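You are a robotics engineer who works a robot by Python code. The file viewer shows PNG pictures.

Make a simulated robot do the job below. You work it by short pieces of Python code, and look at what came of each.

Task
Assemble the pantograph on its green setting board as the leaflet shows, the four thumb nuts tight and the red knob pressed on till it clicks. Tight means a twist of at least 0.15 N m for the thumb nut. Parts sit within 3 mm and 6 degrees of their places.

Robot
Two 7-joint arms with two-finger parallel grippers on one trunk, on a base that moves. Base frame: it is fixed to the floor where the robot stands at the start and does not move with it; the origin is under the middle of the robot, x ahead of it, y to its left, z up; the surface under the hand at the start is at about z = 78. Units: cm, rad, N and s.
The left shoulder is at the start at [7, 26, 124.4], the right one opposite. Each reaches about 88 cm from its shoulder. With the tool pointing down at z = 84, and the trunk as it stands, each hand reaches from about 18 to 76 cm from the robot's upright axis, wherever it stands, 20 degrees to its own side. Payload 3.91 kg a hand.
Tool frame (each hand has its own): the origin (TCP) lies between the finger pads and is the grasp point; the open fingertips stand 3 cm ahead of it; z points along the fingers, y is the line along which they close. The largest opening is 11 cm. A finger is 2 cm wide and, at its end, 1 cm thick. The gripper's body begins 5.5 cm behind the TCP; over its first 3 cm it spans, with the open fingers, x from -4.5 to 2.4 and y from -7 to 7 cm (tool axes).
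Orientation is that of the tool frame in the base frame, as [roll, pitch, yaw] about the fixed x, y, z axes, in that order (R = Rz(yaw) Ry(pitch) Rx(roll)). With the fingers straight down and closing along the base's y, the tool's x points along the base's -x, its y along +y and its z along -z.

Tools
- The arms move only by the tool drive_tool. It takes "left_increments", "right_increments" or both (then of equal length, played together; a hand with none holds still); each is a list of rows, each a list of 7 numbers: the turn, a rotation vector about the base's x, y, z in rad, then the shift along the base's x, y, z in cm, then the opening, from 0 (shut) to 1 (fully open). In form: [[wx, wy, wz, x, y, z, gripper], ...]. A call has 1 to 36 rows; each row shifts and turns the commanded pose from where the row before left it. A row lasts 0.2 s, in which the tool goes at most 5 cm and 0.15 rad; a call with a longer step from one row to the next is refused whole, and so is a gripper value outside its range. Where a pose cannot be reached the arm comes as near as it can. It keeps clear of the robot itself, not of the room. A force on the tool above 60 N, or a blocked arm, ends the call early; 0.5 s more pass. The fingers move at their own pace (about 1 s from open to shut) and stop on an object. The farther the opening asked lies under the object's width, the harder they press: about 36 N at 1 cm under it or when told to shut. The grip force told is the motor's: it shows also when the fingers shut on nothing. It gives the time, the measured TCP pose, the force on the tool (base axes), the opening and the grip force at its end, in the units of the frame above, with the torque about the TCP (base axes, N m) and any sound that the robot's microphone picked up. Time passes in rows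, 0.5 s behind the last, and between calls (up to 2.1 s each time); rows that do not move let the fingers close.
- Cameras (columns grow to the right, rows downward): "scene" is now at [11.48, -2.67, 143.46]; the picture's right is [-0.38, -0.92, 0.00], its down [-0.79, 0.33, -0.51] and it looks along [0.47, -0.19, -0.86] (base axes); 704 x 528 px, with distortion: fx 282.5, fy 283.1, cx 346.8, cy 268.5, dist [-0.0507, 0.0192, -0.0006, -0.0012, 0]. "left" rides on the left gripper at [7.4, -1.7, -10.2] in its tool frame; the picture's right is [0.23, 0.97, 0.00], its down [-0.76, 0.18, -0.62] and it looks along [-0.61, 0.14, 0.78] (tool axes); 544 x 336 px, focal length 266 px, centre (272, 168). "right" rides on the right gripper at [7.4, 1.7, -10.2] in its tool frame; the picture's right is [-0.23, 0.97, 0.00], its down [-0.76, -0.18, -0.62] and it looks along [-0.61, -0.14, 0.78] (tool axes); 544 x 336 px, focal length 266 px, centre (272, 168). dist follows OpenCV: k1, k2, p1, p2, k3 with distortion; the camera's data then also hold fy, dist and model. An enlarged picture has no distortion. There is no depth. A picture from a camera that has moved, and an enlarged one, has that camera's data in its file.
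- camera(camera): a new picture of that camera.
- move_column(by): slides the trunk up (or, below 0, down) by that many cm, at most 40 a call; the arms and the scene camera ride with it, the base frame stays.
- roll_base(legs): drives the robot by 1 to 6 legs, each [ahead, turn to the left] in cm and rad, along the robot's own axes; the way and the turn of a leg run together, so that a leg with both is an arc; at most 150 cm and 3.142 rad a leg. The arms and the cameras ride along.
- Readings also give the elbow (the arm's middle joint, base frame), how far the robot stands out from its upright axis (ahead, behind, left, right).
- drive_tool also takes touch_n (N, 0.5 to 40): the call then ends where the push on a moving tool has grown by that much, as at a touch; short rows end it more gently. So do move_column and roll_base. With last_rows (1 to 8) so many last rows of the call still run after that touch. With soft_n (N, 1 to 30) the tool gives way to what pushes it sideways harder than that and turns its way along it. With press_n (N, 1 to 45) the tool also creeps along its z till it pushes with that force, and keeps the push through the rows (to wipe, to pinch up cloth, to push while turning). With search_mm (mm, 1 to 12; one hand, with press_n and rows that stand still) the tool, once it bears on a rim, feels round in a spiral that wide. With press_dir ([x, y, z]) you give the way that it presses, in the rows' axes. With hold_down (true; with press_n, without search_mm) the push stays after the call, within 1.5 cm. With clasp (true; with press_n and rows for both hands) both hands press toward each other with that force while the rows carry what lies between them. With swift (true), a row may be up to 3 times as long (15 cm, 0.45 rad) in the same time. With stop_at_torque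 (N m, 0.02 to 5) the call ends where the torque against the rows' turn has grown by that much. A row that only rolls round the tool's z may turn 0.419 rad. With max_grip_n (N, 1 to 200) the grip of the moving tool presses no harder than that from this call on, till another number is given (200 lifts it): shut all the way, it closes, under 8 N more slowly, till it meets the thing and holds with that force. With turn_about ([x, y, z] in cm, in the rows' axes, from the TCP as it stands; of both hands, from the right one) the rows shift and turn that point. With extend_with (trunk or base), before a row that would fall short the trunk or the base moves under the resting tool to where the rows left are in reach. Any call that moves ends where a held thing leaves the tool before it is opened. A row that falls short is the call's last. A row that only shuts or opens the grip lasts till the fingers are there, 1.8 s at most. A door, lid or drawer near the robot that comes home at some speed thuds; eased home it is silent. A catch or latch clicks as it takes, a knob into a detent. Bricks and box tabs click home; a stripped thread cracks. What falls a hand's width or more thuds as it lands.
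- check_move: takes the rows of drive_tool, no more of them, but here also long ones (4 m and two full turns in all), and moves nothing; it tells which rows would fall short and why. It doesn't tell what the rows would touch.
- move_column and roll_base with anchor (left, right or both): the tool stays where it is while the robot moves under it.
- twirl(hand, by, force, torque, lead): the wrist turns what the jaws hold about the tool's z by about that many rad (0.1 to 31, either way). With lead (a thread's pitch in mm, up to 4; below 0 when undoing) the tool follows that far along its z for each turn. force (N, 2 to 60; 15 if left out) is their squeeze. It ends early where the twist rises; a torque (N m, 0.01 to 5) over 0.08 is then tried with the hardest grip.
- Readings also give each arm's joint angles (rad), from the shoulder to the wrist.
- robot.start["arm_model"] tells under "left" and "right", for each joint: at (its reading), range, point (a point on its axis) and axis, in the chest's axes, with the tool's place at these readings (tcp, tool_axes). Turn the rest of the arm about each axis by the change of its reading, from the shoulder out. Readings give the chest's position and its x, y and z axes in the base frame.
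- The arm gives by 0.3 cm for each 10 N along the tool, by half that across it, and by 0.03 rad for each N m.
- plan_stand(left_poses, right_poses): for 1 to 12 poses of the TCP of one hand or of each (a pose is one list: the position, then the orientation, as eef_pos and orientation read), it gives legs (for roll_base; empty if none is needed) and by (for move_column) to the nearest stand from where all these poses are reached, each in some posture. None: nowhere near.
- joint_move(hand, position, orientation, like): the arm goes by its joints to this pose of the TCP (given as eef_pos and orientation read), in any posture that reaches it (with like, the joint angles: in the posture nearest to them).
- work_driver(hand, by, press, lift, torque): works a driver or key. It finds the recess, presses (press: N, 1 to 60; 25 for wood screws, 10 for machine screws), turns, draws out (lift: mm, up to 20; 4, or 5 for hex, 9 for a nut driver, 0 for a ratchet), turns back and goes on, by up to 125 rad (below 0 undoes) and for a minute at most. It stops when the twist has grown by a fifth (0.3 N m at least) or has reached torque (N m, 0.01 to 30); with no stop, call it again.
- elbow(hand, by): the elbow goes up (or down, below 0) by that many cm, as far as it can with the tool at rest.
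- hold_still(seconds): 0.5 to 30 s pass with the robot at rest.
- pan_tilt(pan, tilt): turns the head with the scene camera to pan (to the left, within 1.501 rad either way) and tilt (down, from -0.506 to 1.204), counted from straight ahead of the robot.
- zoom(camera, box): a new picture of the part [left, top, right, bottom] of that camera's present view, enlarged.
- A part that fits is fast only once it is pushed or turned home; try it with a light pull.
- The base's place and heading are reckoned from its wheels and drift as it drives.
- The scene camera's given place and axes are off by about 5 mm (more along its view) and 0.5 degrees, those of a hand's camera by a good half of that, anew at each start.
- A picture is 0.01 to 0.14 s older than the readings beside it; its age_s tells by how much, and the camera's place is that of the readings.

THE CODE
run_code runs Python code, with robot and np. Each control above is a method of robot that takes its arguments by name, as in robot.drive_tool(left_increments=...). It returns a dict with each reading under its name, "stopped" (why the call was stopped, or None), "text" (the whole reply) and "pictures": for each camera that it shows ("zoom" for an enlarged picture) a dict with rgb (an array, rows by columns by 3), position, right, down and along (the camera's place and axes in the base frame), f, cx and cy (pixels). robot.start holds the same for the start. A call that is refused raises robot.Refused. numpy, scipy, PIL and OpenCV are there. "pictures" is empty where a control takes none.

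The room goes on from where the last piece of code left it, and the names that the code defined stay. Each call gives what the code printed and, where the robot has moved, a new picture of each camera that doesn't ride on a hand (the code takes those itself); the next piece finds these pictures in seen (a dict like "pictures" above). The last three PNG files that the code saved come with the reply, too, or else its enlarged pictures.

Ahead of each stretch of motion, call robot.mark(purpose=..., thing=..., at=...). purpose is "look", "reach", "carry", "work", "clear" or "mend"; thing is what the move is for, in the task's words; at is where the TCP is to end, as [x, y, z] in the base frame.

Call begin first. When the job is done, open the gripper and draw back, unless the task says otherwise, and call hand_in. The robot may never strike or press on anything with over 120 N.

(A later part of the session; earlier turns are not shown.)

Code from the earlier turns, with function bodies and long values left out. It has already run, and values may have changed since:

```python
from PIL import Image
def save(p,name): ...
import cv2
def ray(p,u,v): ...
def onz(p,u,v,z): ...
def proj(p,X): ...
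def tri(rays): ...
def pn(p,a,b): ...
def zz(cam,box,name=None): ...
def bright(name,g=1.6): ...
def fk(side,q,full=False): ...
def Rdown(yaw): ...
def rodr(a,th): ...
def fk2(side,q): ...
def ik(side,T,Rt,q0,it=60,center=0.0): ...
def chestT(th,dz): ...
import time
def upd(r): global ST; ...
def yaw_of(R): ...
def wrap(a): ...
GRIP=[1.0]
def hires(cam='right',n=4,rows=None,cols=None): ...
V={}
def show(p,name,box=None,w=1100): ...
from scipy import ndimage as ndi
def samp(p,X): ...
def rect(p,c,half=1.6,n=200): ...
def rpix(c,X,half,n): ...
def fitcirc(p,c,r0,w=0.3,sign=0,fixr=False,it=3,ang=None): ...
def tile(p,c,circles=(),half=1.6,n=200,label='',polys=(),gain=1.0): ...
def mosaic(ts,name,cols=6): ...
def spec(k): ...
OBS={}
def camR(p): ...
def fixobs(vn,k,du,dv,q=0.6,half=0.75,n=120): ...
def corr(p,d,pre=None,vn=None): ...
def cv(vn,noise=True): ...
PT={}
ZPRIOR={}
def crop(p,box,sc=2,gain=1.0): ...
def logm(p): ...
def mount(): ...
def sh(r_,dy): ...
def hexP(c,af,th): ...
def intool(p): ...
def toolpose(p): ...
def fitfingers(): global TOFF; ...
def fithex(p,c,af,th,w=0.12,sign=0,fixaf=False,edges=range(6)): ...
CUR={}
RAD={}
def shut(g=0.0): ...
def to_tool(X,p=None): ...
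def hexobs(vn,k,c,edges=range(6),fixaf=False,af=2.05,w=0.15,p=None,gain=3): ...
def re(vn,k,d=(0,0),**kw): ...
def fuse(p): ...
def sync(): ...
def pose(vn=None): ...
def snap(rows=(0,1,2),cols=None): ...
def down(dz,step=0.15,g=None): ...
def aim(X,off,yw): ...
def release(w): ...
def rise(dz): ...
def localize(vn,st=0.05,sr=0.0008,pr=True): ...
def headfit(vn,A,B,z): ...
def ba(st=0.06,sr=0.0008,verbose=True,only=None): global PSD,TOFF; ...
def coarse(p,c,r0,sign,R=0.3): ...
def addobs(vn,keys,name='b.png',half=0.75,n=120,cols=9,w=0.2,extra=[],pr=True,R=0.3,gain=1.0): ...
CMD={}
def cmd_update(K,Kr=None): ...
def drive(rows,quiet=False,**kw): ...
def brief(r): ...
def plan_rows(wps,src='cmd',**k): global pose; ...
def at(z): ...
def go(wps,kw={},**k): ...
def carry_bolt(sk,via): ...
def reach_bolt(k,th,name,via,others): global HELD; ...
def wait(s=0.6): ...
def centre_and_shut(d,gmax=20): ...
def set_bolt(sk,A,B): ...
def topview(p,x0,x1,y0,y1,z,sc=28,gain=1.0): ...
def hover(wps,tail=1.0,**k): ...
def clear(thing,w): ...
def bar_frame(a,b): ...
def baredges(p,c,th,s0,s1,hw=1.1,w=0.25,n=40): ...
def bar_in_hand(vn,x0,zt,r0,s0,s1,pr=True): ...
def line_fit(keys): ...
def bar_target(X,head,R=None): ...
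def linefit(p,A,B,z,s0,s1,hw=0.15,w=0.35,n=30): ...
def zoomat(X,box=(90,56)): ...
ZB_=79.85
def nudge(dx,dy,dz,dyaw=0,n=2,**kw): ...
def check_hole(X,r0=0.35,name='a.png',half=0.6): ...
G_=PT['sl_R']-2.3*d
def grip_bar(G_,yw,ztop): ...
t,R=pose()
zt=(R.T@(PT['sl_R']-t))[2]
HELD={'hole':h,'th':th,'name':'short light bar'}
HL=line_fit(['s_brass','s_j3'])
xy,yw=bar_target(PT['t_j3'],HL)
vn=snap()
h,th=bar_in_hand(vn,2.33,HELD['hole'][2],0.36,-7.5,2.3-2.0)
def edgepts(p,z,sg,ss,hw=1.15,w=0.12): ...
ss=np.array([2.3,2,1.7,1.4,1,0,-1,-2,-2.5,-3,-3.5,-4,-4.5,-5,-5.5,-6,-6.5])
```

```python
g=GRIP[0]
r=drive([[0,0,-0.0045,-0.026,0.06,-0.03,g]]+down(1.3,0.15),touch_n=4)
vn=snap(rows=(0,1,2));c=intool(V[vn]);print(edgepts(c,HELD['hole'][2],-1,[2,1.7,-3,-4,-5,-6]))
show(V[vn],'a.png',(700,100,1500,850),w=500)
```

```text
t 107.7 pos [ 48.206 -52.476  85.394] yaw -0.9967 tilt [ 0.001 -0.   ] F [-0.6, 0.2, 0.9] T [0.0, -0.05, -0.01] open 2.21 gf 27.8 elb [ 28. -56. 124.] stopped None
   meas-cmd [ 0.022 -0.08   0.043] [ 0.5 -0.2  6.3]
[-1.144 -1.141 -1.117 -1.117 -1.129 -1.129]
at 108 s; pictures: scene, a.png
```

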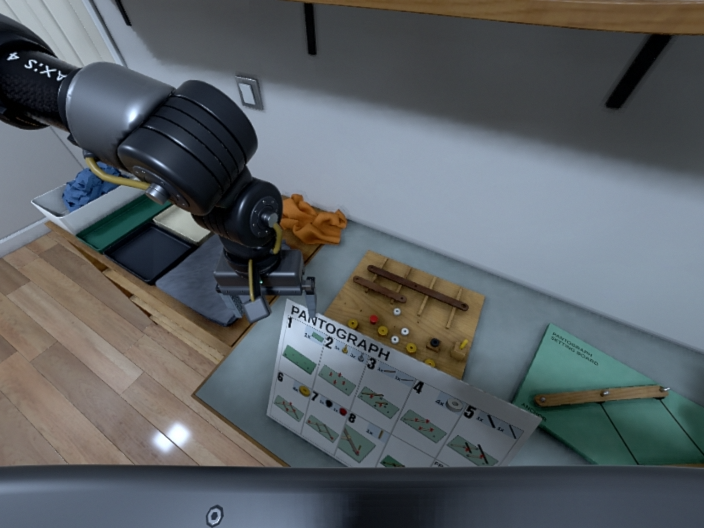

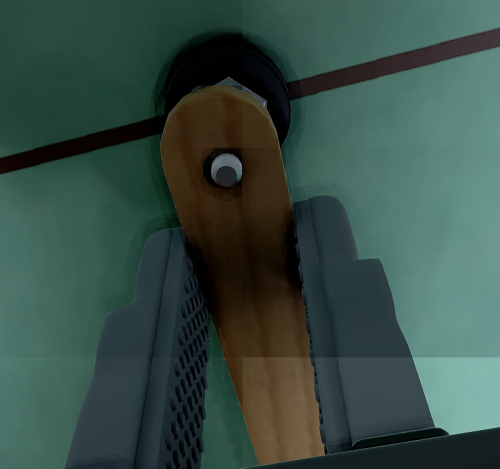

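```python
r=drive(down(1.5,0.3)+down(0.65,0.13),touch_n=5)
Image.fromarray(topview(cv('r3'),38,57,-7,26,79.4,sc=32,gain=1.3)).save('a.png')
Image.fromarray(np.hstack([topview(cv('r21'),38,53,-7,10,79.4,sc=32,gain=1.3),topview(cv('l0'),38,53,-7,10,79.4,sc=32,gain=1.3)])).save('b.png')
```

```text
t 110.2 pos [ 48.274 -52.494  83.492] yaw -0.9959 tilt [ 0.001 -0.001] F [-0.6, 1.1, 1.6] T [0.02, 0.0, -0.02] open 2.21 gf 28.0 elb [ 30. -56. 124.] stopped stopped in row 10 (right hand): the force on the tool changed by as much as was asked; the commanded pose now lies on the row's line, as far along as the tool got
   meas-cmd [ 0.085 -0.078  0.28 ] [ 1.2 -0.9  6.1]
at 110 s; pictures: scene, a.png, b.png
```

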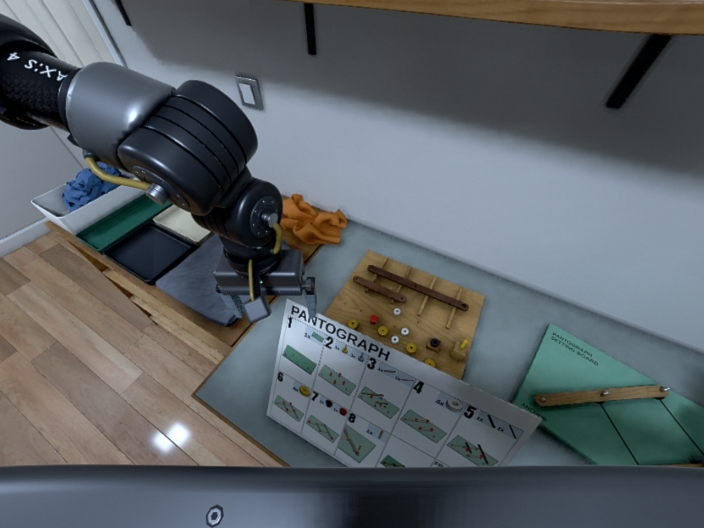

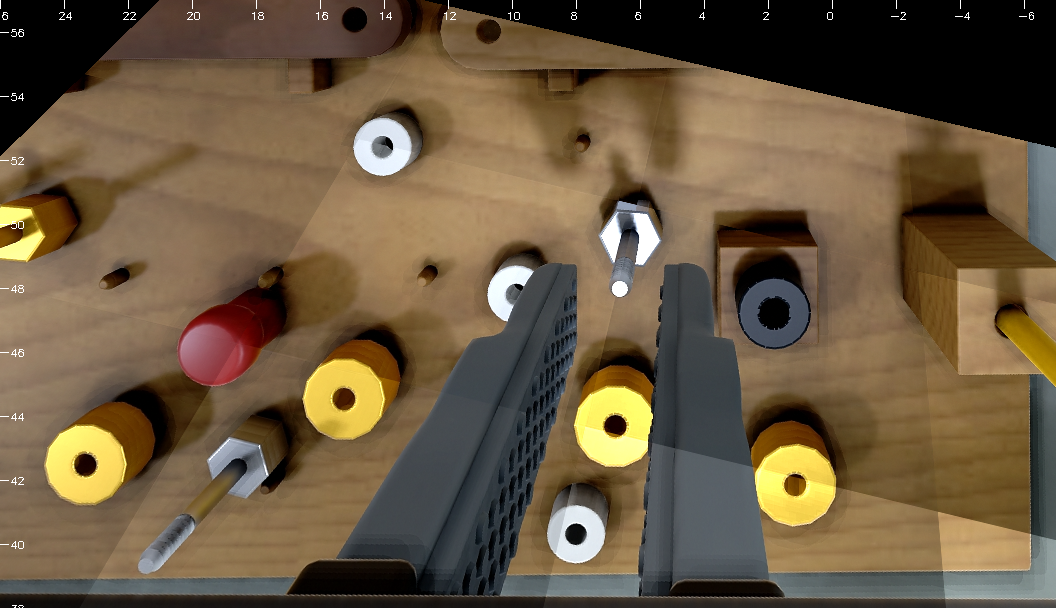

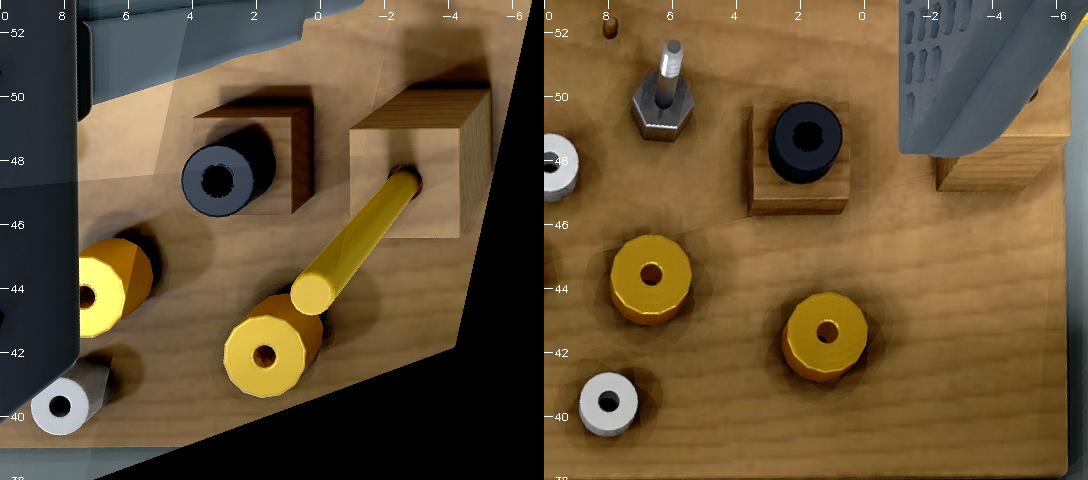

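```python
PEGS=[(52.35,7.85),(48.05,12.8),(48.0,17.7),(47.95,22.65),(47.95,27.5),(41.5,12.7),(41.5,17.6),(41.45,22.6),(41.45,27.4)]
PT['red']=np.array([46.65,18.55,80.5])
gone={'b1','b2','b3','bb'}
def obstacles(skip):
    O=[(np.array(p),0.22) for p in PEGS]
    for k,r_ in [('w1',.92),('w2',.92),('w3',.92),('w4',.92),('n1',1.27),('n2',1.27),('n3',1.27),('n4',1.27),('red',1.15)]:
        if k not in gone and k!=skip:O.append((PT[k][:2],r_))
    for y in (0.5,8.45,16.5,24.45):O+=[(np.array([x,y]),0.45) for x in (54.3,55,55.7,56.4)]
    if 'sd_R' not in gone:O+=[(np.array([56.4,y]),1.15) for y in np.arange(14,29,0.5)]
    for c,h in ((PT['bush'],1.55),(PT['pen'],1.6)):
        O+=[(c[:2]+np.array([a,b])*h,0.05) for a in np.linspace(-1,1,9) for b in np.linspace(-1,1,9)]
    return O
def clearance(k,yw,op):
    R=Rdown(yw)[:2,:2];m=9
    for c,r_ in obstacles(k):
        q=R.T@(c-PT[k][:2]);dx=max(abs(q[0])-1,0);dy=max(abs(q[1])-(op/2+1.15),0);m=min(m,np.hypot(dx,dy)-r_)
    return m
ys=np.arange(-1.6,1.01,0.2);print(ys)
for k in ('w1','w2','w4','w3'):
    print(k,PT[k],np.array([clearance(k,y,3.0) for y in ys]).round(1));gone.add(k)
for k in ('n1','n2','n3','n4'):
    print(k,PT[k],np.array([clearance(k,y,3.6) for y in ys]).round(1));gone.add(k)
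gone={'b1','b2','b3','bb'}
zz('scene',[520,360,704,470],'a.png')
```

```text
[-1.6 -1.4 -1.2 -1.  -0.8 -0.6 -0.4 -0.2 -0.   0.2  0.4  0.6  0.8  1. ]
w1 [52.447 13.979 79.522] [ 0.1  0.1 -0.  -0.2 -0.   0.  -0.1 -0.1  0.4  0.9  1.2  1.1  0.6  0.2]
w2 [47.862  9.825 79.523] [-0.1  0.1  0.6  0.9  0.8  0.3 -0.1  0.1  0.1  0.   0.1  0.2 -0.1 -0. ]
w4 [40.418  7.983 79.52 ] [-0.1 -0.   0.3  0.8  1.3  1.4  1.5  1.7  1.5  1.2  0.7  0.2 -0.1 -0.1]
w3 [44.5   11.189 79.523] [ 0.4  0.8  1.   0.6  0.1 -0.3 -0.3 -0.2 -0.2 -0.4 -0.2  0.2  0.3  0.5]
n1 [42.401  1.282 80.03 ] [1.1 1.  0.9 1.  1.2 1.3 1.5 1.4 1.3 1.4 1.8 1.9 1.3 1. ]
n2 [44.174  6.697 80.03 ] [2.  2.4 2.7 2.8 2.8 2.6 2.3 1.8 1.3 0.8 0.8 0.9 0.8 0.7]
n3 [44.988 14.87  80.031] [ 0.8  0.8  0.7  0.1 -0.2 -0.1 -0.1 -0.2 -0.2  0.2  0.8  0.4  0.5  0.5]
n4 [43.003 22.655 80.031] [-0.2 -0.2 -0.2 -0.2 -0.2  0.   0.2  0.3  0.3  0.3  0.2  0.1 -0.1 -0.2]
at 110 s; pictures: a.png
```

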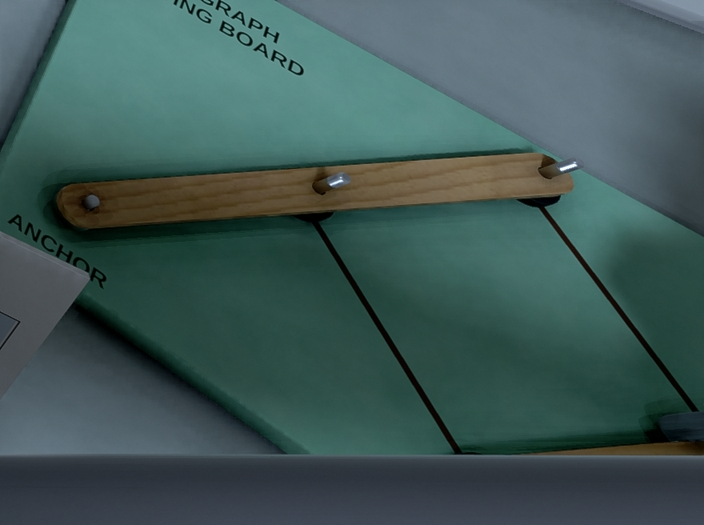

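```python
def reach_small(k,yw,op,name,zh,via,others,prev,prevw,zc=89.0):
    clear(prev,prevw);b=PT[k]
    robot.mark(purpose='reach',thing=name,at=[b[0],b[1],zh-1.3])
    y0=yaw_of(CMD['R'])
    hover([at(zc)]+[(*v,zc+0.5,0.5*(y0+yw)) for v in via]+[(b[0],b[1],zc-0.5,yw),(b[0],b[1],zh,yw)],blend=[(3.0,6)]+[12]*len(via)+[(6,2.5)],g=op/11,grange=(0.3,0.7))
    vn=snap();show(V[vn],'a.png',(0,0,2176,1008),w=800)
    addobs(vn,[k]+[o for o in others if o not in gone]);localize(vn);cmd_update(0.3,0)
    t,R=pose();print('in tool',R.T@(PT[k]-t));return vn
TR=['w1','w2','w3','w4','n1','n2','n3','n4']
vn=reach_small('w2',-1.0,3.0,'spacer',83.4,[(56,-8)],[k for k in TR if k!='w2'],'short light bar',3.6)
```

```text
t 116.2 pos [47.896  9.922 83.42 ] yaw -1.0011 tilt [-0.003  0.005] F [-0.1, 0.4, -0.1] T [-0.04, 0.02, -0.02] open 3.0 gf 0.1 elb [ 55. -10. 120.] stopped None
   meas-cmd [0.034 0.097 0.02 ] [-3.2  4.5 -1.1]
w2 [0.054 0.103] 0.34 0.74  | w1 [0.058 0.097] 0.336 1.0  | w3 [0.273 0.204] 0.339 0.51  | w4 [0.037 0.098] 0.337 1.0  | n2 [0.042 0.099] 0.338 0.94  | n3 [0.054 0.096] 0.338 0.99  | 
loc r25 [-0.054 -0.087 -0.017] [ 0.  -0.   0.2] res {'w2': 0.5, 'w1': 0.2, 'w3': 15.5, 'w4': 0.3, 'n2': 0.5, 'n3': 0.4}
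in tool [ 0.018 -0.033  3.88 ]
at 116 s; pictures: scene, a.png, b.png
```

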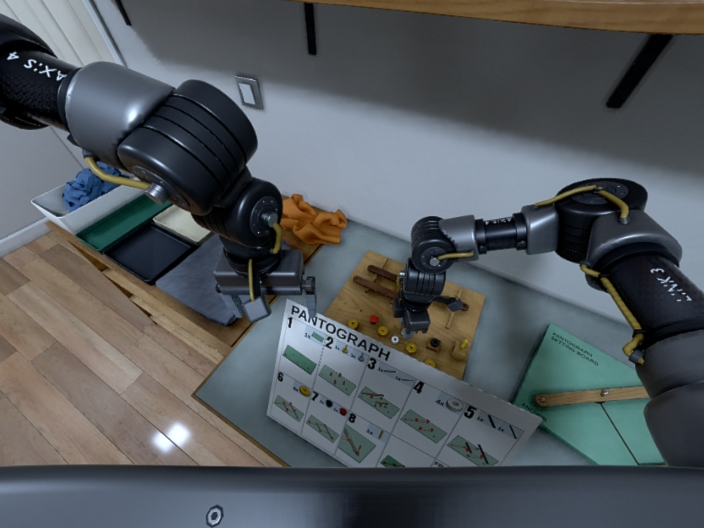

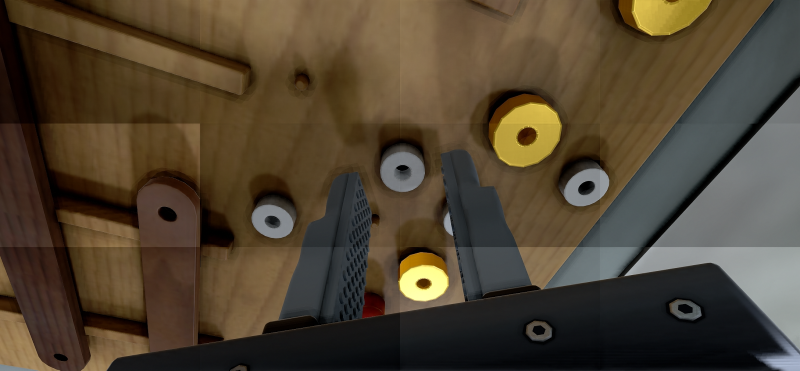

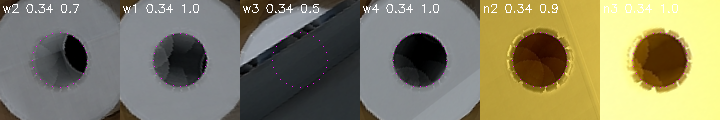

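```python
del OBS[(vn,'w3')]
_loc=localize
def localize(vn,**k):
    _loc(vn,pr=False,**k)
    for (v,key),(uv,q) in list(OBS.items()):
        if v==vn and np.linalg.norm(proj(cv(vn),PT[key])[0]-uv)>6: del OBS[(v,key)];print('dropped',key)
    _loc(vn,**k)
def grip_small(k,ztcp,gmax,others,r0,sg=1,xoff=0.0):
    global HELD
    t,R=pose();b=PT[k]-R@np.array([xoff,0,0])
    rows=[[0,0,0,float(b[0]-t[0]),float(b[1]-t[1]),-0.25,GRIP[0]]]+down(t[2]-0.25-ztcp,0.3)
    r=drive(rows,touch_n=5,quiet=True);assert not r['stopped'],r['text']
    r=drive(shut(),max_grip_n=gmax);gone.add(k)
    vn=snap();addobs(vn,[o for o in others if o not in gone],name=None,pr=False)
    if any(v==vn for v,_ in OBS): localize(vn)
    t,R=pose();zt=(R.T@(PT[k]-t))[2];HELD={'z':zt,'r0':r0,'sg':sg,'x0':xoff};return in_hand(vn)
def in_hand(vn):
    c=intool(V[vn]);r0=HELD['r0'];h,r_,q=fitcirc(c,coarse(c,[HELD['x0'],0,HELD['z']],r0,HELD['sg']),r0,w=0.2,sign=HELD['sg'])
    print('in hand',h,'r %.3f q %.2f'%(r_,q));HELD['hole']=h;return tile(c,h,[(h,r_)],half=1.5,n=300,label='held',gain=1.3)
def carry_small(k,name,yw,via,thick,gap=2.0,zc=90.3):
    X=PT[k];xy=aim(X,HELD['hole'],yw);zh=X[2]+gap+HELD['z']+thick;y0=yaw_of(CMD['R'])
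    robot.mark(purpose='carry',thing=name,at=[*xy,zh-gap-2])
    hover([at(zc)]+[(*v,zc+0.3,0.5*(y0+yw)) for v in via]+[(*xy,max(zc,zh+1.8),yw),(*xy,zh,yw)],blend=[(3.5,6)]+[12]*len(via)+[(6,0.8)],tail=0.8)
    vn=snap();show(V[vn],'a.png',(0,0,2176,1008),w=800);t1=in_hand(vn)
    pz=zoomat(X);c2,r2,q=fitcirc(pz,coarse(pz,X,0.2,0),0.2,w=0.2);OBS[(vn,k)]=(proj(cv(vn),c2)[0],q)
    print('tip seen at',c2-X,'r %.3f q %.2f'%(r2,q));mosaic([t1,tile(pz,c2,[(c2,r2)],half=0.75,n=300,gain=1.5)],'b.png',2)
    return vn
t1=grip_small('w2',81.98,15,TR,0.337)
vn=carry_small('t_brass','spacer',-1.0,[(56,-6)],0.75)
```

```text
t 119.1 pos [47.693  9.93  82.068] yaw -0.9997 tilt [-0.001  0.004] F [0.2, -1.0, 0.6] T [-0.02, 0.0, 0.0] open 1.72 gf 14.1 elb [ 55. -10. 119.] stopped None
   meas-cmd [-0.185  0.078  0.111] [-0.5  3.1  0.6]

dropped w3
loc r26 [ 0.121 -0.061 -0.063] [-0.  -0.1 -0.1] res {'w1': 0.4, 'w4': 0.2, 'n2': 0.4, 'n3': 0.3}
in hand [0.058 0.014 2.482] r 0.332 q 0.69
t 124.2 pos [ 41.841 -42.627  88.991] yaw -1.0004 tilt [-0.003  0.004] F [0.3, 0.6, 0.1] T [0.01, -0.01, 0.02] open 1.72 gf 13.9 elb [ 26. -56. 125.] stopped None
   meas-cmd [-0.041 -0.037  0.097] [-2.6  4.4 -0.4]
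in hand [0.012 0.006 2.482] r 0.346 q 0.58
tip seen at [ 0.074 -0.072  0.   ] r 0.197 q 0.64
at 124 s; pictures: scene, a.png, b.png
```

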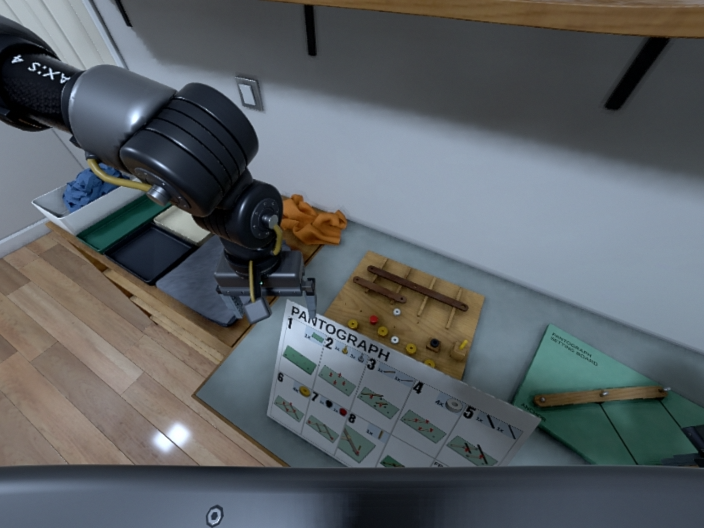

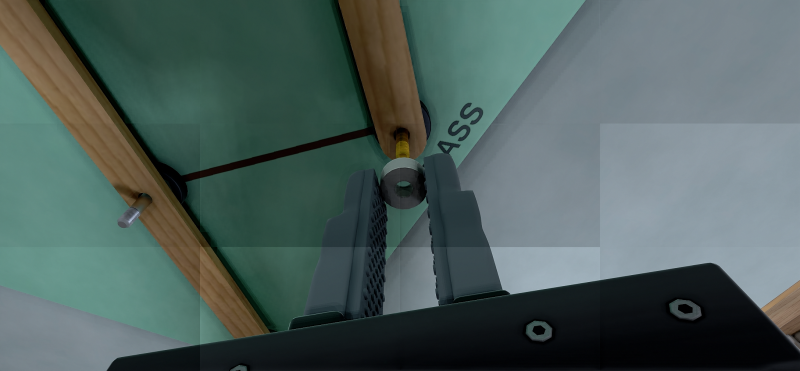

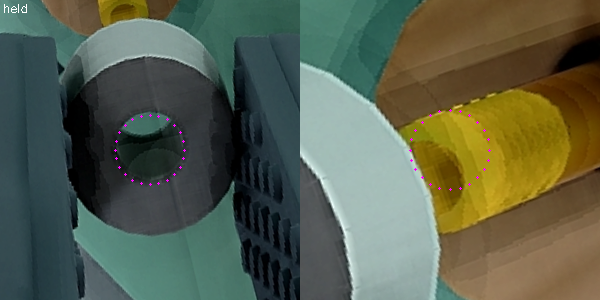

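```python
del OBS[(vn,'t_brass')]
X=PT['t_brass'];pz=zoomat(X)
c2,r2,q=fitcirc(pz,X+np.array([-0.08,0.053,0]),0.2,w=0.15,fixr=True,ang=(-170,10));print(c2-X,q);OBS[(vn,'t_brass')]=(proj(cv(vn),c2)[0],0.85)
ta=tile(pz,c2,[(c2,0.2)],half=0.6,n=240,gain=1.5)
HELD.update(r0=0.9,sg=0);tb=cv2.resize(in_hand(vn),(240,240))
addobs(vn,['t_j1'],n=240,extra=[ta,tb]);localize(vn)
print(linefit(cv(vn),PT['s_brass'],PT['s_j1'],ZB_,2.5,11.5))
t,R=pose();print(t,t+R@HELD['hole']-X,CMD['p'])
```

```text
[-0.079  0.058  0.   ] 0.9166666666666666
in hand [ 0.053 -0.002  2.482] r 0.893 q 0.62
t_j1 [-0.032  0.033] 0.196 0.99  | 
loc r27 [ 0.047 -0.023 -0.023] [ 0.  -0.1  0.2] res {'t_brass': 2.2, 't_j1': 0.4}
[-0.022 -0.01   0.001  0.387  1.   ]
[ 41.888 -42.651  88.968] [ 0.005 -0.054  2.824] [ 41.872 -42.599  88.918]
at 124 s; pictures: b.png
```

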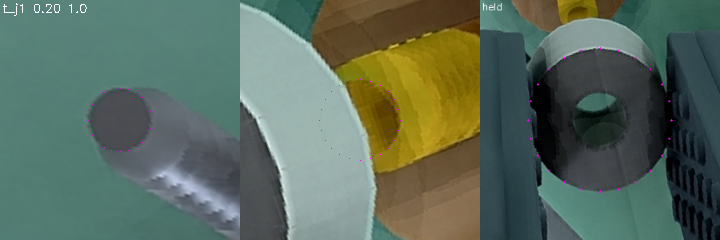

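```python
def lower_on(k,thick,zfinal,touch=4,extra=0.15):
    vn=CUR['vn'];X=onz(cv(vn),*OBS[(vn,k)][0],PT[k][2]);t,R=pose();H=t+R@(HELD['hole']+np.array([0,0,thick]));d=X-H;gap=-d[2];g=GRIP[0]
    print('correction',d)
    rows=[[0,0,0,float(d[0]),float(d[1]),-0.3,g]]+down(gap-0.3-0.3,0.45)+down(0.9,0.15)
    rest=X[2]-0.6-zfinal
    if rest>0.5: rows+=down(rest-0.4,0.35)+down(0.4+extra,0.14)
    r=drive(rows,touch_n=touch);t,R=pose();zb=(t+R@(HELD['hole']+np.array([0,0,thick])))[2];print('part bottom at %.2f (tip %.2f, seat %.2f)'%(zb,X[2],zfinal));return zb
zb=lower_on('t_brass',0.75,81.27)
vn=snap(rows=(0,1));show(V[vn],'a.png',(800,200,1400,672),w=500)
```

```text
correction [-0.03   0.081 -2.074]
t 128.7 pos [ 41.837 -42.51   84.732] yaw -1.0032 tilt [ 0.002 -0.003] F [0.2, 0.1, 0.3] T [0.01, 0.0, 0.01] open 1.72 gf 14.2 elb [ 28. -56. 125.] stopped stopped in row 19 (right hand): the force on the tool changed by as much as was asked; the commanded pose now lies on the row's line, as far along as the tool got
   meas-cmd [-0.005  0.008  0.43 ] [ 2.5 -4.1 -3.2]
part bottom at 81.50 (tip 83.66, seat 81.27)
at 129 s; pictures: scene, a.png
```

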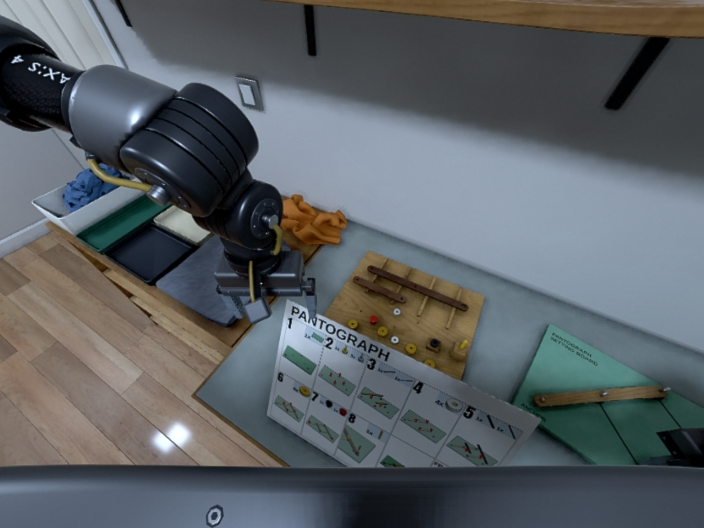

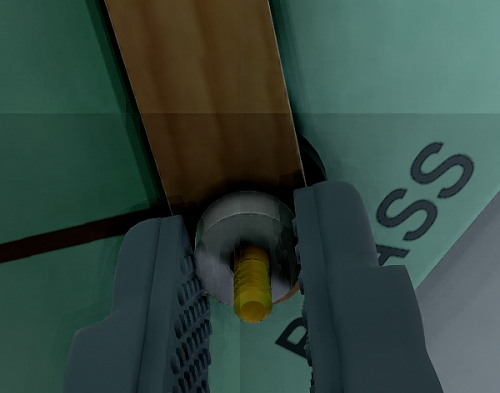

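```python
def protrusion(vn,guess):
    c=intool(V[vn]);h=HELD['hole'];X=np.array([h[0],h[1],h[2]-guess]);c2,r2,q=fitcirc(c,coarse(c,X,0.2,0,R=0.25),0.2,w=0.2)
    o,d=ray(c,*proj(c,c2)[0]);P=o+d*(h[0]-o[0])/d[0];print('tip over part top %.2f'%(h[2]-P[2]),'r %.3f q %.2f'%(r2,q));return h[2]-P[2]
protrusion(vn,1.5)
vn=reach_small('w3',-1.15,3.0,'spacer',83.4,[(55,-6)],[k for k in TR if k!='w3'],'spacer',2.8)
```

```text
tip over part top 1.50 r 0.196 q 0.94
t 134.6 pos [44.392 11.291 83.375] yaw -1.1506 tilt [-0.002  0.001] F [0.3, 0.2, 0.1] T [0.0, -0.02, -0.01] open 2.93 gf 0.0 elb [ 55.  -8. 119.] stopped None
   meas-cmd [-0.108  0.101 -0.025] [-2.1  0.9 -0.6]
w3 [-0.038  0.15 ] 0.337 1.0  | w1 [-0.017  0.137] 0.337 0.92  | w4 [-0.053  0.138] 0.337 1.0  | n2 [-0.045  0.136] 0.338 0.94  | n3 [-0.029  0.151] 0.343 0.85  | n4 [-0.276 -0.303] 0.324 0.54  | 
dropped n4
loc r29 [ 0.034 -0.122 -0.039] [-0.  -0.1  0.3] res {'w3': 0.4, 'w1': 0.6, 'w4': 0.3, 'n2': 0.6, 'n3': 0.5}
in tool [ 0.005 -0.082  3.813]
at 135 s; pictures: scene, a.png, b.png
```

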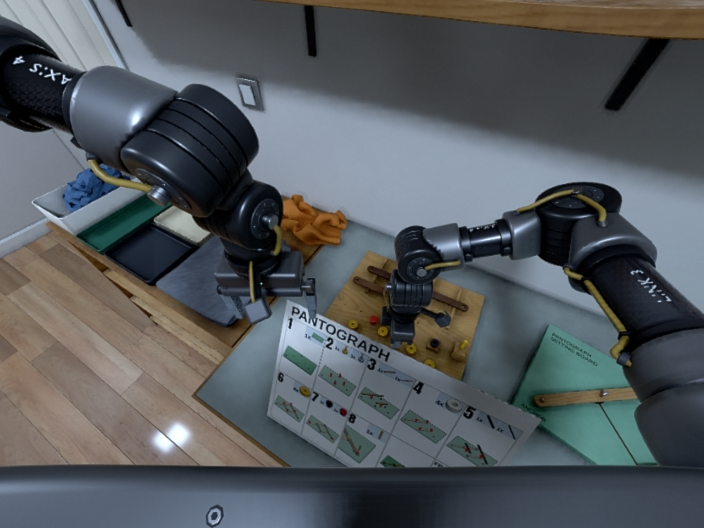

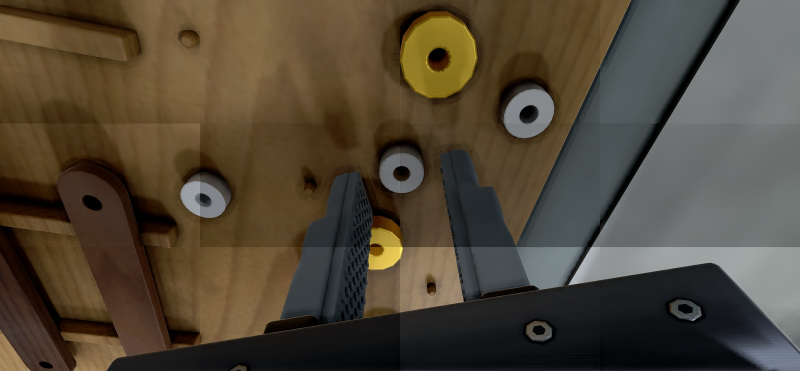

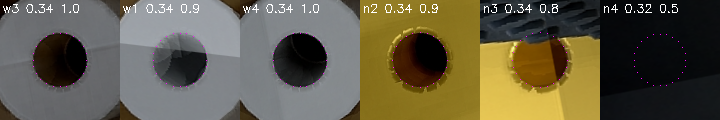

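```python
def visible(vn,X,m=0.3):
    t,R=pose(vn);o=intool({k:v for k,v in V[vn].items() if k!='rgb'})['position'];x=R.T@(np.array(X)-t);op=V[vn]['open']
    s=np.linspace(0,1,200)[:,None];P=o+(x-o)*s;mm=m*s[:,0]
    body=(P[:,2]<-5.5)&(P[:,0]<2.4+mm)&(np.abs(P[:,1])<7+mm)
    fing=(P[:,2]<3)&(np.abs(P[:,0])<1+mm)&(np.abs(P[:,1])>op/2-mm*0.5)&(np.abs(P[:,1])<op/2+1.55+mm)
    return not(body.any() or fing.any())
_addobs=addobs
def addobs(vn,keys,**k): return _addobs(vn,[q for q in keys if visible(vn,PT[q])],**k)
BK=['t_j1','t_top','t_j3','t_brass','anchor','post']
def carry_small(k,name,yw,via,thick,gap=2.8,zc=90.5,rt=0.2):
    X=PT[k];xy=aim(X,HELD['hole'],yw);zh=X[2]+gap+HELD['z']+thick;y0=yaw_of(CMD['R'])
    robot.mark(purpose='carry',thing=name,at=[*xy,zh-gap-2])
    z2=max(zc,zh+1.6)
    hover([at(zc)]+[(*v,0.5*(zc+z2),0.5*(y0+yw)) for v in via]+[(*xy,z2,yw),(*xy,zh,yw)],blend=[(3.5,6)]+[12]*len(via)+[(6,0.7)],tail=0.8)
    vn=snap();show(V[vn],'a.png',(0,0,2176,1008),w=800);t1=cv2.resize(in_hand(vn),(200,200))
    pz=zoomat(X);c2,r2,q=fitcirc(pz,coarse(pz,X,rt,0),rt,w=0.2);OBS[(vn,k)]=(proj(cv(vn),c2)[0],q)
    print('tip seen at',c2-X,'r %.3f q %.2f'%(r2,q))
    addobs(vn,[b for b in BK if b!=k],n=200,extra=[t1,tile(pz,c2,[(c2,r2)],half=0.6,n=200,gain=1.5)],gain=1.5);localize(vn)
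    return vn
t1=grip_small('w3',81.98,15,TR,0.895,0)
vn=carry_small('t_j3','spacer',-1.15,[(55,-6)],0.78)
```

```text
t 137.2 pos [44.576 11.259 81.87 ] yaw -1.1505 tilt [-0.003  0.002] F [0.4, -0.5, 0.5] T [0.0, -0.01, 0.02] open 1.67 gf 12.1 elb [ 54.  -8. 118.] stopped None
   meas-cmd [ 0.029  0.013 -0.108] [-2.5  1.2 -0.4]

loc r30 [-0.031 -0.069 -0.043] [ 0.  -0.   0.3] res {'w1': 0.5, 'w4': 0.3, 'n2': 0.6}
in hand [-0.036 -0.008  2.304] r 0.898 q 0.61
t 142.9 pos [ 49.533 -54.433  89.479] yaw -1.1493 tilt [-0.003  0.   ] F [0.1, -0.1, 0.2] T [0.0, 0.03, 0.0] open 1.66 gf 12.6 elb [ 28. -56. 126.] stopped None
   meas-cmd [ 0.067  0.025 -0.072] [-3.2  0.5  0.7]
in hand [-0.039 -0.007  2.304] r 0.896 q 0.58
tip seen at [0.045 0.029 0.   ] r 0.204 q 0.82
t_top [0.02  0.015] 0.195 0.81  | post [0.074 0.037] 0.686 0.64  | 
loc r31 [-0.039 -0.036  0.024] [-0.1  0.1 -0. ] res {'t_j3': 0.3, 't_top': 0.3, 'post': 1.3}
at 143 s; pictures: scene, a.png, b.png
```

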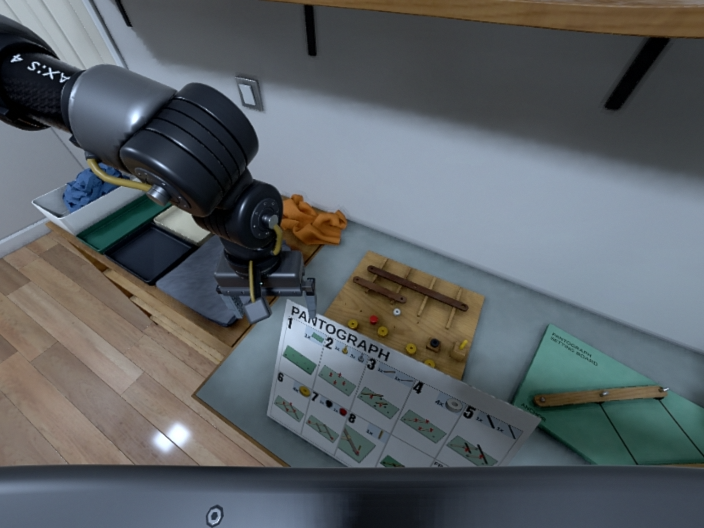

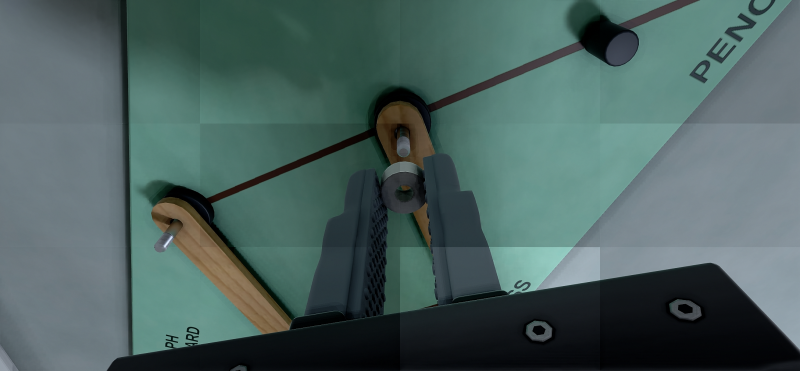

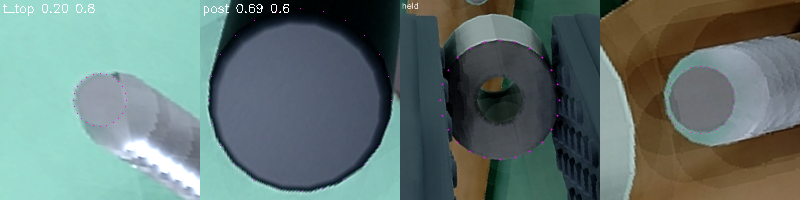

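```python
zb=lower_on('t_j3',0.78,81.3)
vn=snap(rows=(0,1));show(V[vn],'a.png',(800,200,1400,672),w=400);protrusion(vn,1.5)
```

```text
correction [-0.023  0.022 -2.752]
t 147.1 pos [ 49.585 -54.32   84.403] yaw -1.1513 tilt [-0.003  0.   ] F [1.2, 0.1, 3.4] T [0.0, -0.04, 0.02] open 1.66 gf 11.3 elb [ 31. -55. 126.] stopped None
   meas-cmd [0.125 0.11  0.14 ] [-2.8  0.3 -1.4]
part bottom at 81.32 (tip 83.67, seat 81.30)
tip over part top 1.51 r 0.198 q 0.96
at 147 s; pictures: scene, a.png
```

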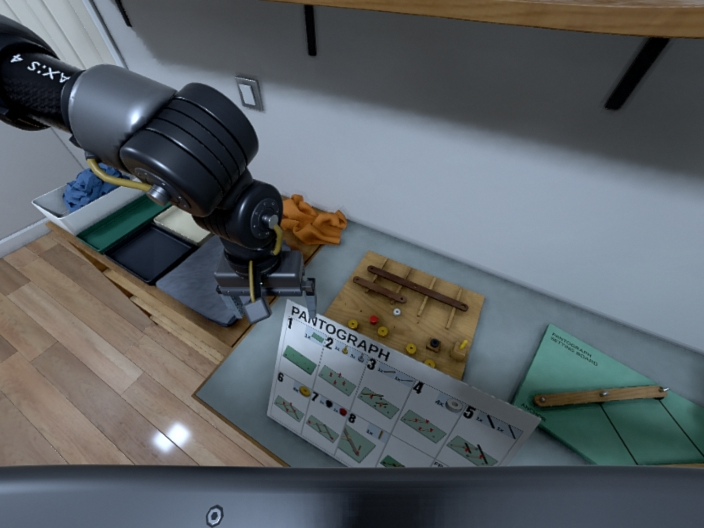

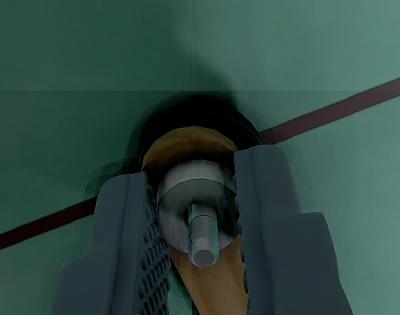

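```python
vn=reach_small('w4',-0.5,3.0,'spacer',83.4,[(55,-4)],[k for k in TR if k!='w4'],'spacer',2.8,zc=89.8)
t,R=pose();e=R.T@(PT['w4']-t);assert np.abs(e[:2]).max()<0.4
t1=grip_small('w4',82.03,15,TR,0.895,0)
vn=carry_small('t_top','spacer',-0.5,[(56,-1)],0.78)
```

```text
t 153.7 pos [40.436  7.844 83.367] yaw -0.5030 tilt [-0.002  0.   ] F [0.4, -0.5, 0.0] T [0.02, 0.03, 0.0] open 2.95 gf 0.0 elb [ 55.  -8. 120.] stopped None
   meas-cmd [ 0.018 -0.138 -0.033] [-2.4  0.3 -3. ]
w4 [ 0.029 -0.138] 0.336 1.0  | w1 [-0.006 -0.154] 0.337 0.99  | n2 [ 0.01  -0.134] 0.336 0.96  | n3 [ 0.016 -0.16 ] 0.34 0.9  | n4 [ 0.032 -0.173] 0.335 0.92  | 
loc r33 [-0.01   0.118  0.039] [ 0.1 -0.   0.3] res {'w4': 0.4, 'w1': 0.1, 'n2': 0.5, 'n3': 0.3, 'n4': 0.5}
in tool [-0.02  -0.022  3.886]
t 156.5 pos [40.656  8.093 82.075] yaw -0.5029 tilt [-0.003 -0.   ] F [0.3, -0.1, 1.5] T [-0.03, -0.03, 0.02] open 1.6 gf 14.6 elb [ 55.  -8. 118.] stopped None
   meas-cmd [0.186 0.089 0.028] [-2.1 -0.2 -2.1]

loc r34 [-0.056 -0.061 -0.032] [-0.1  0.1  0.3] res {'n1': 0.5, 'n2': 0.1, 'n3': 0.3, 'n4': 0.7}
in hand [-0.129 -0.016  2.522] r 0.904 q 0.58
t 162.1 pos [ 61.265 -46.593  89.852] yaw -0.5026 tilt [-0.002  0.002] F [0.1, -0.4, 0.2] T [0.03, 0.03, 0.01] open 1.6 gf 14.2 elb [ 40. -51. 124.] stopped None
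   meas-cmd [0.08  0.096 0.084] [-1.9  1.6 -2.6]
in hand [-0.131 -0.007  2.522] r 0.899 q 0.67
tip seen at [0.041 0.043 0.   ] r 0.198 q 1.00
t_j3 [0.012 0.014] 0.198 0.94  | 
loc r35 [-0.043 -0.027 -0.025] [ 0.  -0.  -0.1] res {'t_top': 0.7, 't_j3': 0.5}
at 162 s; pictures: scene, a.png, b.png
```

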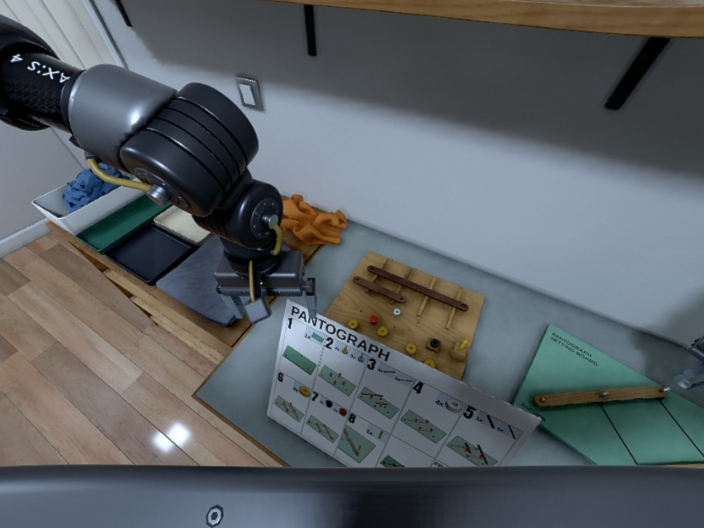

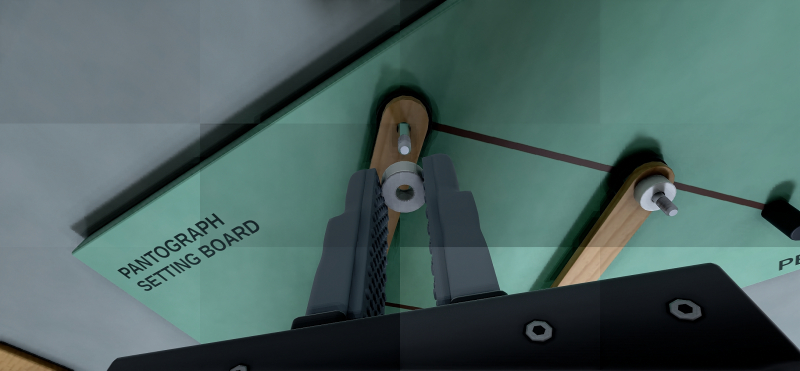

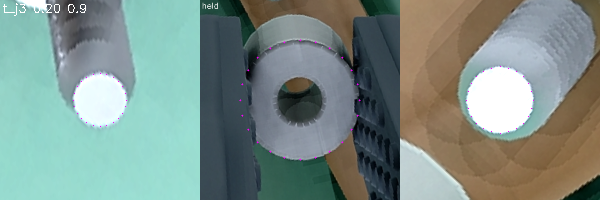

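```python
zb=lower_on('t_top',0.78,81.3)
vn=snap(rows=(0,1));show(V[vn],'a.png',(800,200,1400,672),w=400);protrusion(vn,1.5)
```

```text
correction [-0.019 -0.047 -2.859]
t 167.0 pos [ 61.09  -46.782  84.621] yaw -0.5034 tilt [-0.002  0.001] F [0.6, 0.3, 0.3] T [-0.01, -0.01, -0.02] open 1.59 gf 14.2 elb [ 41. -50. 123.] stopped stopped in row 21 (right hand): the force on the tool changed by as much as was asked; the commanded pose now lies on the row's line, as far along as the tool got
   meas-cmd [-0.096 -0.069  0.207] [-1.6  0.7 -3. ]
part bottom at 81.32 (tip 83.67, seat 81.30)
tip over part top 1.49 r 0.198 q 0.94
at 167 s; pictures: scene, a.png
```

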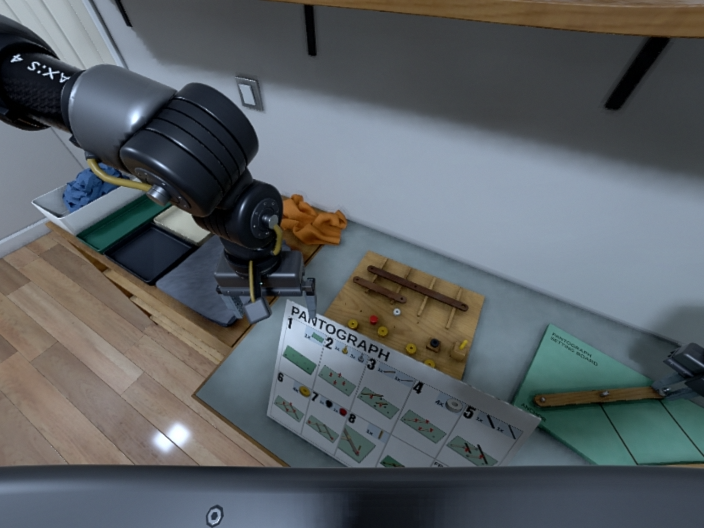

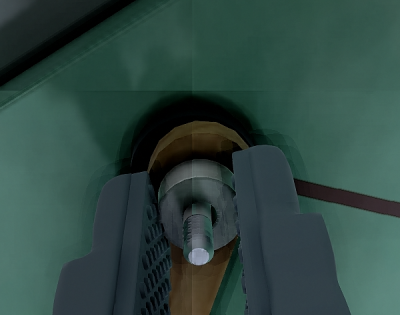

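```python
vn=reach_small('w1',0.45,3.0,'spacer',83.5,[(57,-6)],[k for k in TR if k!='w1']+['sd_R'],'spacer',2.8,zc=89.5)
t,R=pose();e=R.T@(PT['w1']-t);assert np.abs(e[:2]).max()<0.4
t1=grip_small('w1',82.0,15,TR+['sd_R'],0.895,0)
vn=carry_small('t_j1','spacer',0.45,[(56,-6)],0.78)
```

```text
t 172.8 pos [52.576 13.931 83.502] yaw 0.4485 tilt [ 0.    -0.001] F [0.1, -0.3, -1.1] T [-0.01, 0.01, 0.01] open 2.93 gf 0.1 elb [ 55.  -7. 120.] stopped None
   meas-cmd [ 0.128 -0.048  0.002] [ 0.4 -0.7 -1.5]
w1 [ 0.101 -0.192] 0.337 0.79  | n4 [ 0.14  -0.162] 0.334 0.9  | sd_R [ 0.093 -0.219] 0.374 0.79  | 
loc r37 [-0.082  0.161  0.021] [0.2 0.2 0.3] res {'w1': 2.3, 'n4': 1.1, 'sd_R': 4.8}
in tool [-0.094  0.083  4.001]
t 175.8 pos [52.535 13.943 81.943] yaw 0.4495 tilt [ 0. -0.] F [-0.3, -0.5, 0.4] T [0.02, 0.03, 0.02] open 1.62 gf 13.9 elb [ 55.  -7. 119.] stopped None
   meas-cmd [ 0.097  0.025 -0.029] [ 0.1 -0.4 -0. ]

loc r38 [-0.01   0.038  0.011] [0.1 0.1 0.3] res {'n4': 0.9, 'sd_R': 2.6}
in hand [-0.032 -0.017  2.432] r 0.899 q 0.58
t 180.7 pos [ 53.455 -34.821  89.744] yaw 0.4482 tilt [-0.     0.001] F [0.2, -0.3, 0.6] T [0.0, -0.03, -0.02] open 1.61 gf 14.2 elb [ 39. -52. 124.] stopped None
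   meas-cmd [-0.085 -0.001  0.065] [-0.3  1.2 -1.8]
in hand [-0.029 -0.019  2.432] r 0.899 q 0.53
tip seen at [ 0.024 -0.147  0.   ] r 0.207 q 0.78
t_top [-0.024 -0.176] 0.198 0.96  | anchor [ 0.107 -0.176] 0.189 0.89  | 
loc r39 [0.    0.135 0.008] [0.6 0.3 0.7] res {'t_j1': 1.2, 't_top': 2.1, 'anchor': 3.2}
at 181 s; pictures: scene, a.png, b.png
```

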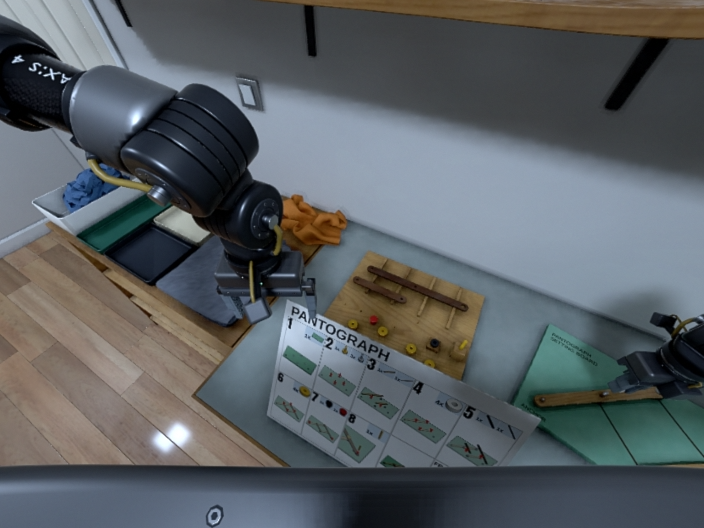

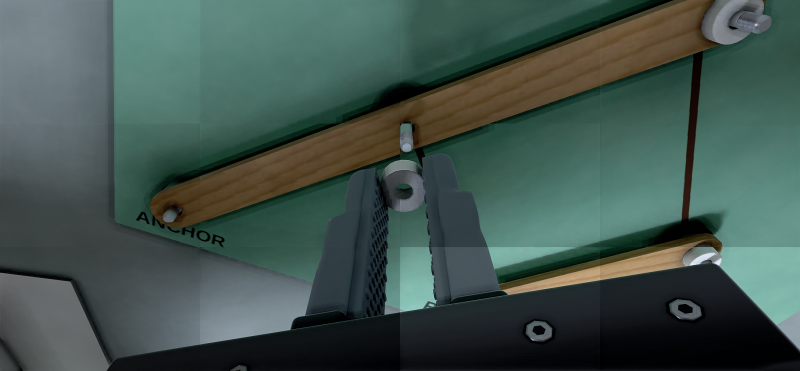

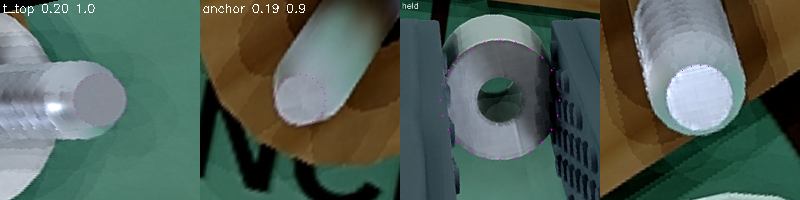

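```python
t0=time.time();ba(only=['r37','r38','r39']);print(time.time()-t0,{k:PT[k] for k in BK+['s_j1','s_top','s_j3','s_brass','sd_R','sd_L','ld_M']})
in_hand(vn)
zb=lower_on('t_j1',0.78,81.3)
vn=snap(rows=(0,1));show(V[vn],'a.png',(800,200,1400,672),w=400);protrusion(vn,1.5)
```

```text
cost 54.1 n 158 cal r [-0.15, -0.0887, 0.0187, -0.0035, 0.0026, 0.0026, -0.0002] TOFF [ 0.019 -0.007  0.001  0.964  0.082]
r37 rms 0.70 noise [-0.111  0.127  0.013] [0.1 0.1 0.4] []
r38 rms 0.07 noise [-0.023 -0.012  0.02 ] [0. 0. 0.] []
r39 rms 0.88 noise [-0.013  0.094  0.025] [0.6 0.3 0.8] []
10.044360160827637 {'t_j1': array([ 53.571, -34.843,  83.702]), 't_top': array([ 61.121, -46.644,  83.705]), 't_j3': array([ 49.503, -54.445,  83.705]), 't_brass': array([ 41.938, -42.652,  83.701]), 'anchor': array([ 45.977, -23.084,  82.302]), 'post': array([ 41.391, -59.899,  82.113]), 's_j1': array([ 53.557, -34.856,  80.552]), 's_top': array([ 61.127, -46.632,  80.548]), 's_j3': array([ 49.5  , -54.434,  80.553]), 's_brass': array([ 41.931, -42.657,  80.552]), 'sd_R': array([56.478, 14.345, 80.347]), 'sd_L': array([56.357, 28.347, 80.35 ]), 'ld_M': array([62.331, 12.488, 80.348])}
in hand [ 0.041 -0.015  2.432] r 0.901 q 0.53
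correction [ 0.115 -0.146 -2.853]
t 185.6 pos [ 53.59  -34.953  84.507] yaw 0.4490 tilt [ 0.001 -0.   ] F [-0.5, 0.2, 0.4] T [-0.04, 0.0, 0.01] open 1.61 gf 14.1 elb [ 41. -50. 123.] stopped stopped in row 22 (right hand): the force on the tool changed by as much as was asked; the commanded pose now lies on the row's line, as far along as the tool got
   meas-cmd [-0.044  0.013  0.218] [ 1.  -0.6 -0.7]
part bottom at 81.30 (tip 83.70, seat 81.30)
tip over part top 1.51 r 0.200 q 0.93
at 186 s; pictures: scene, a.png
```

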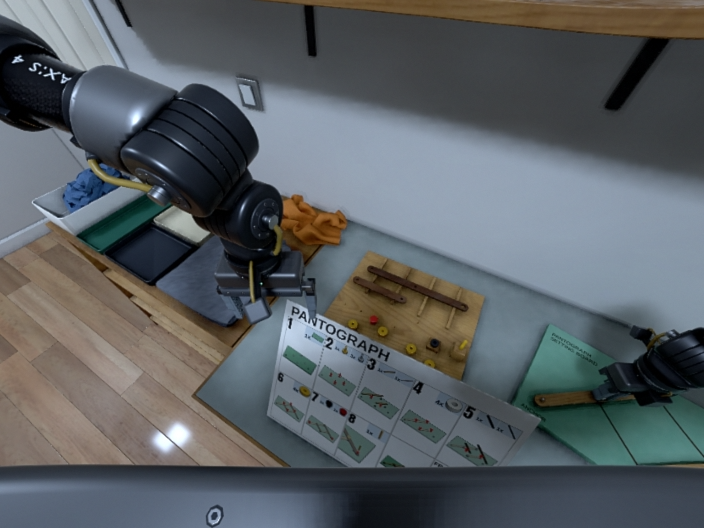

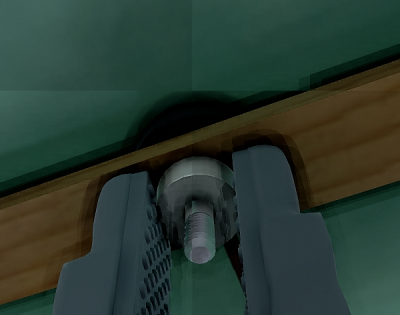

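```python
ZB_=79.87
clear('spacer',2.8)
d,yw=bar_frame('sd_R','sd_L');G_=PT['sd_L']-2.15*d;print(G_,yw)
robot.mark(purpose='reach',thing='short dark bar',at=[G_[0],G_[1],82.5])
r=hover([at(89.3),(57.5,-5,89.5,0.9),(G_[0],G_[1],88.5,yw),(G_[0],G_[1],84.2,yw)],blend=[(3.0,6),12,(7,2.5)],g=3.9/11,grange=(0.3,0.7))
vn=snap();show(V[vn],'a.png',(0,0,2176,1008),w=900)
addobs(vn,['sd_L','ld_L','n4','n3'],gain=1.5)
```

```text
[56.375 26.197 80.35 ] 1.5794502240004926
t 191.7 pos [56.368 26.206 84.132] yaw 1.5795 tilt [-0.003  0.002] F [0.4, 0.2, -0.9] T [-0.01, -0.02, -0.03] open 3.88 gf 0.2 elb [ 47.   6. 119.] stopped None
   meas-cmd [-0.008  0.009 -0.068] [-3.1  1.6 -0. ]
sd_L [0.054 0.107] 0.356 0.64  | ld_L [-0.003  0.112] 0.348 1.0  | n4 [0.152 0.134] 0.332 0.85  |
at 192 s; pictures: scene, a.png, b.png
```

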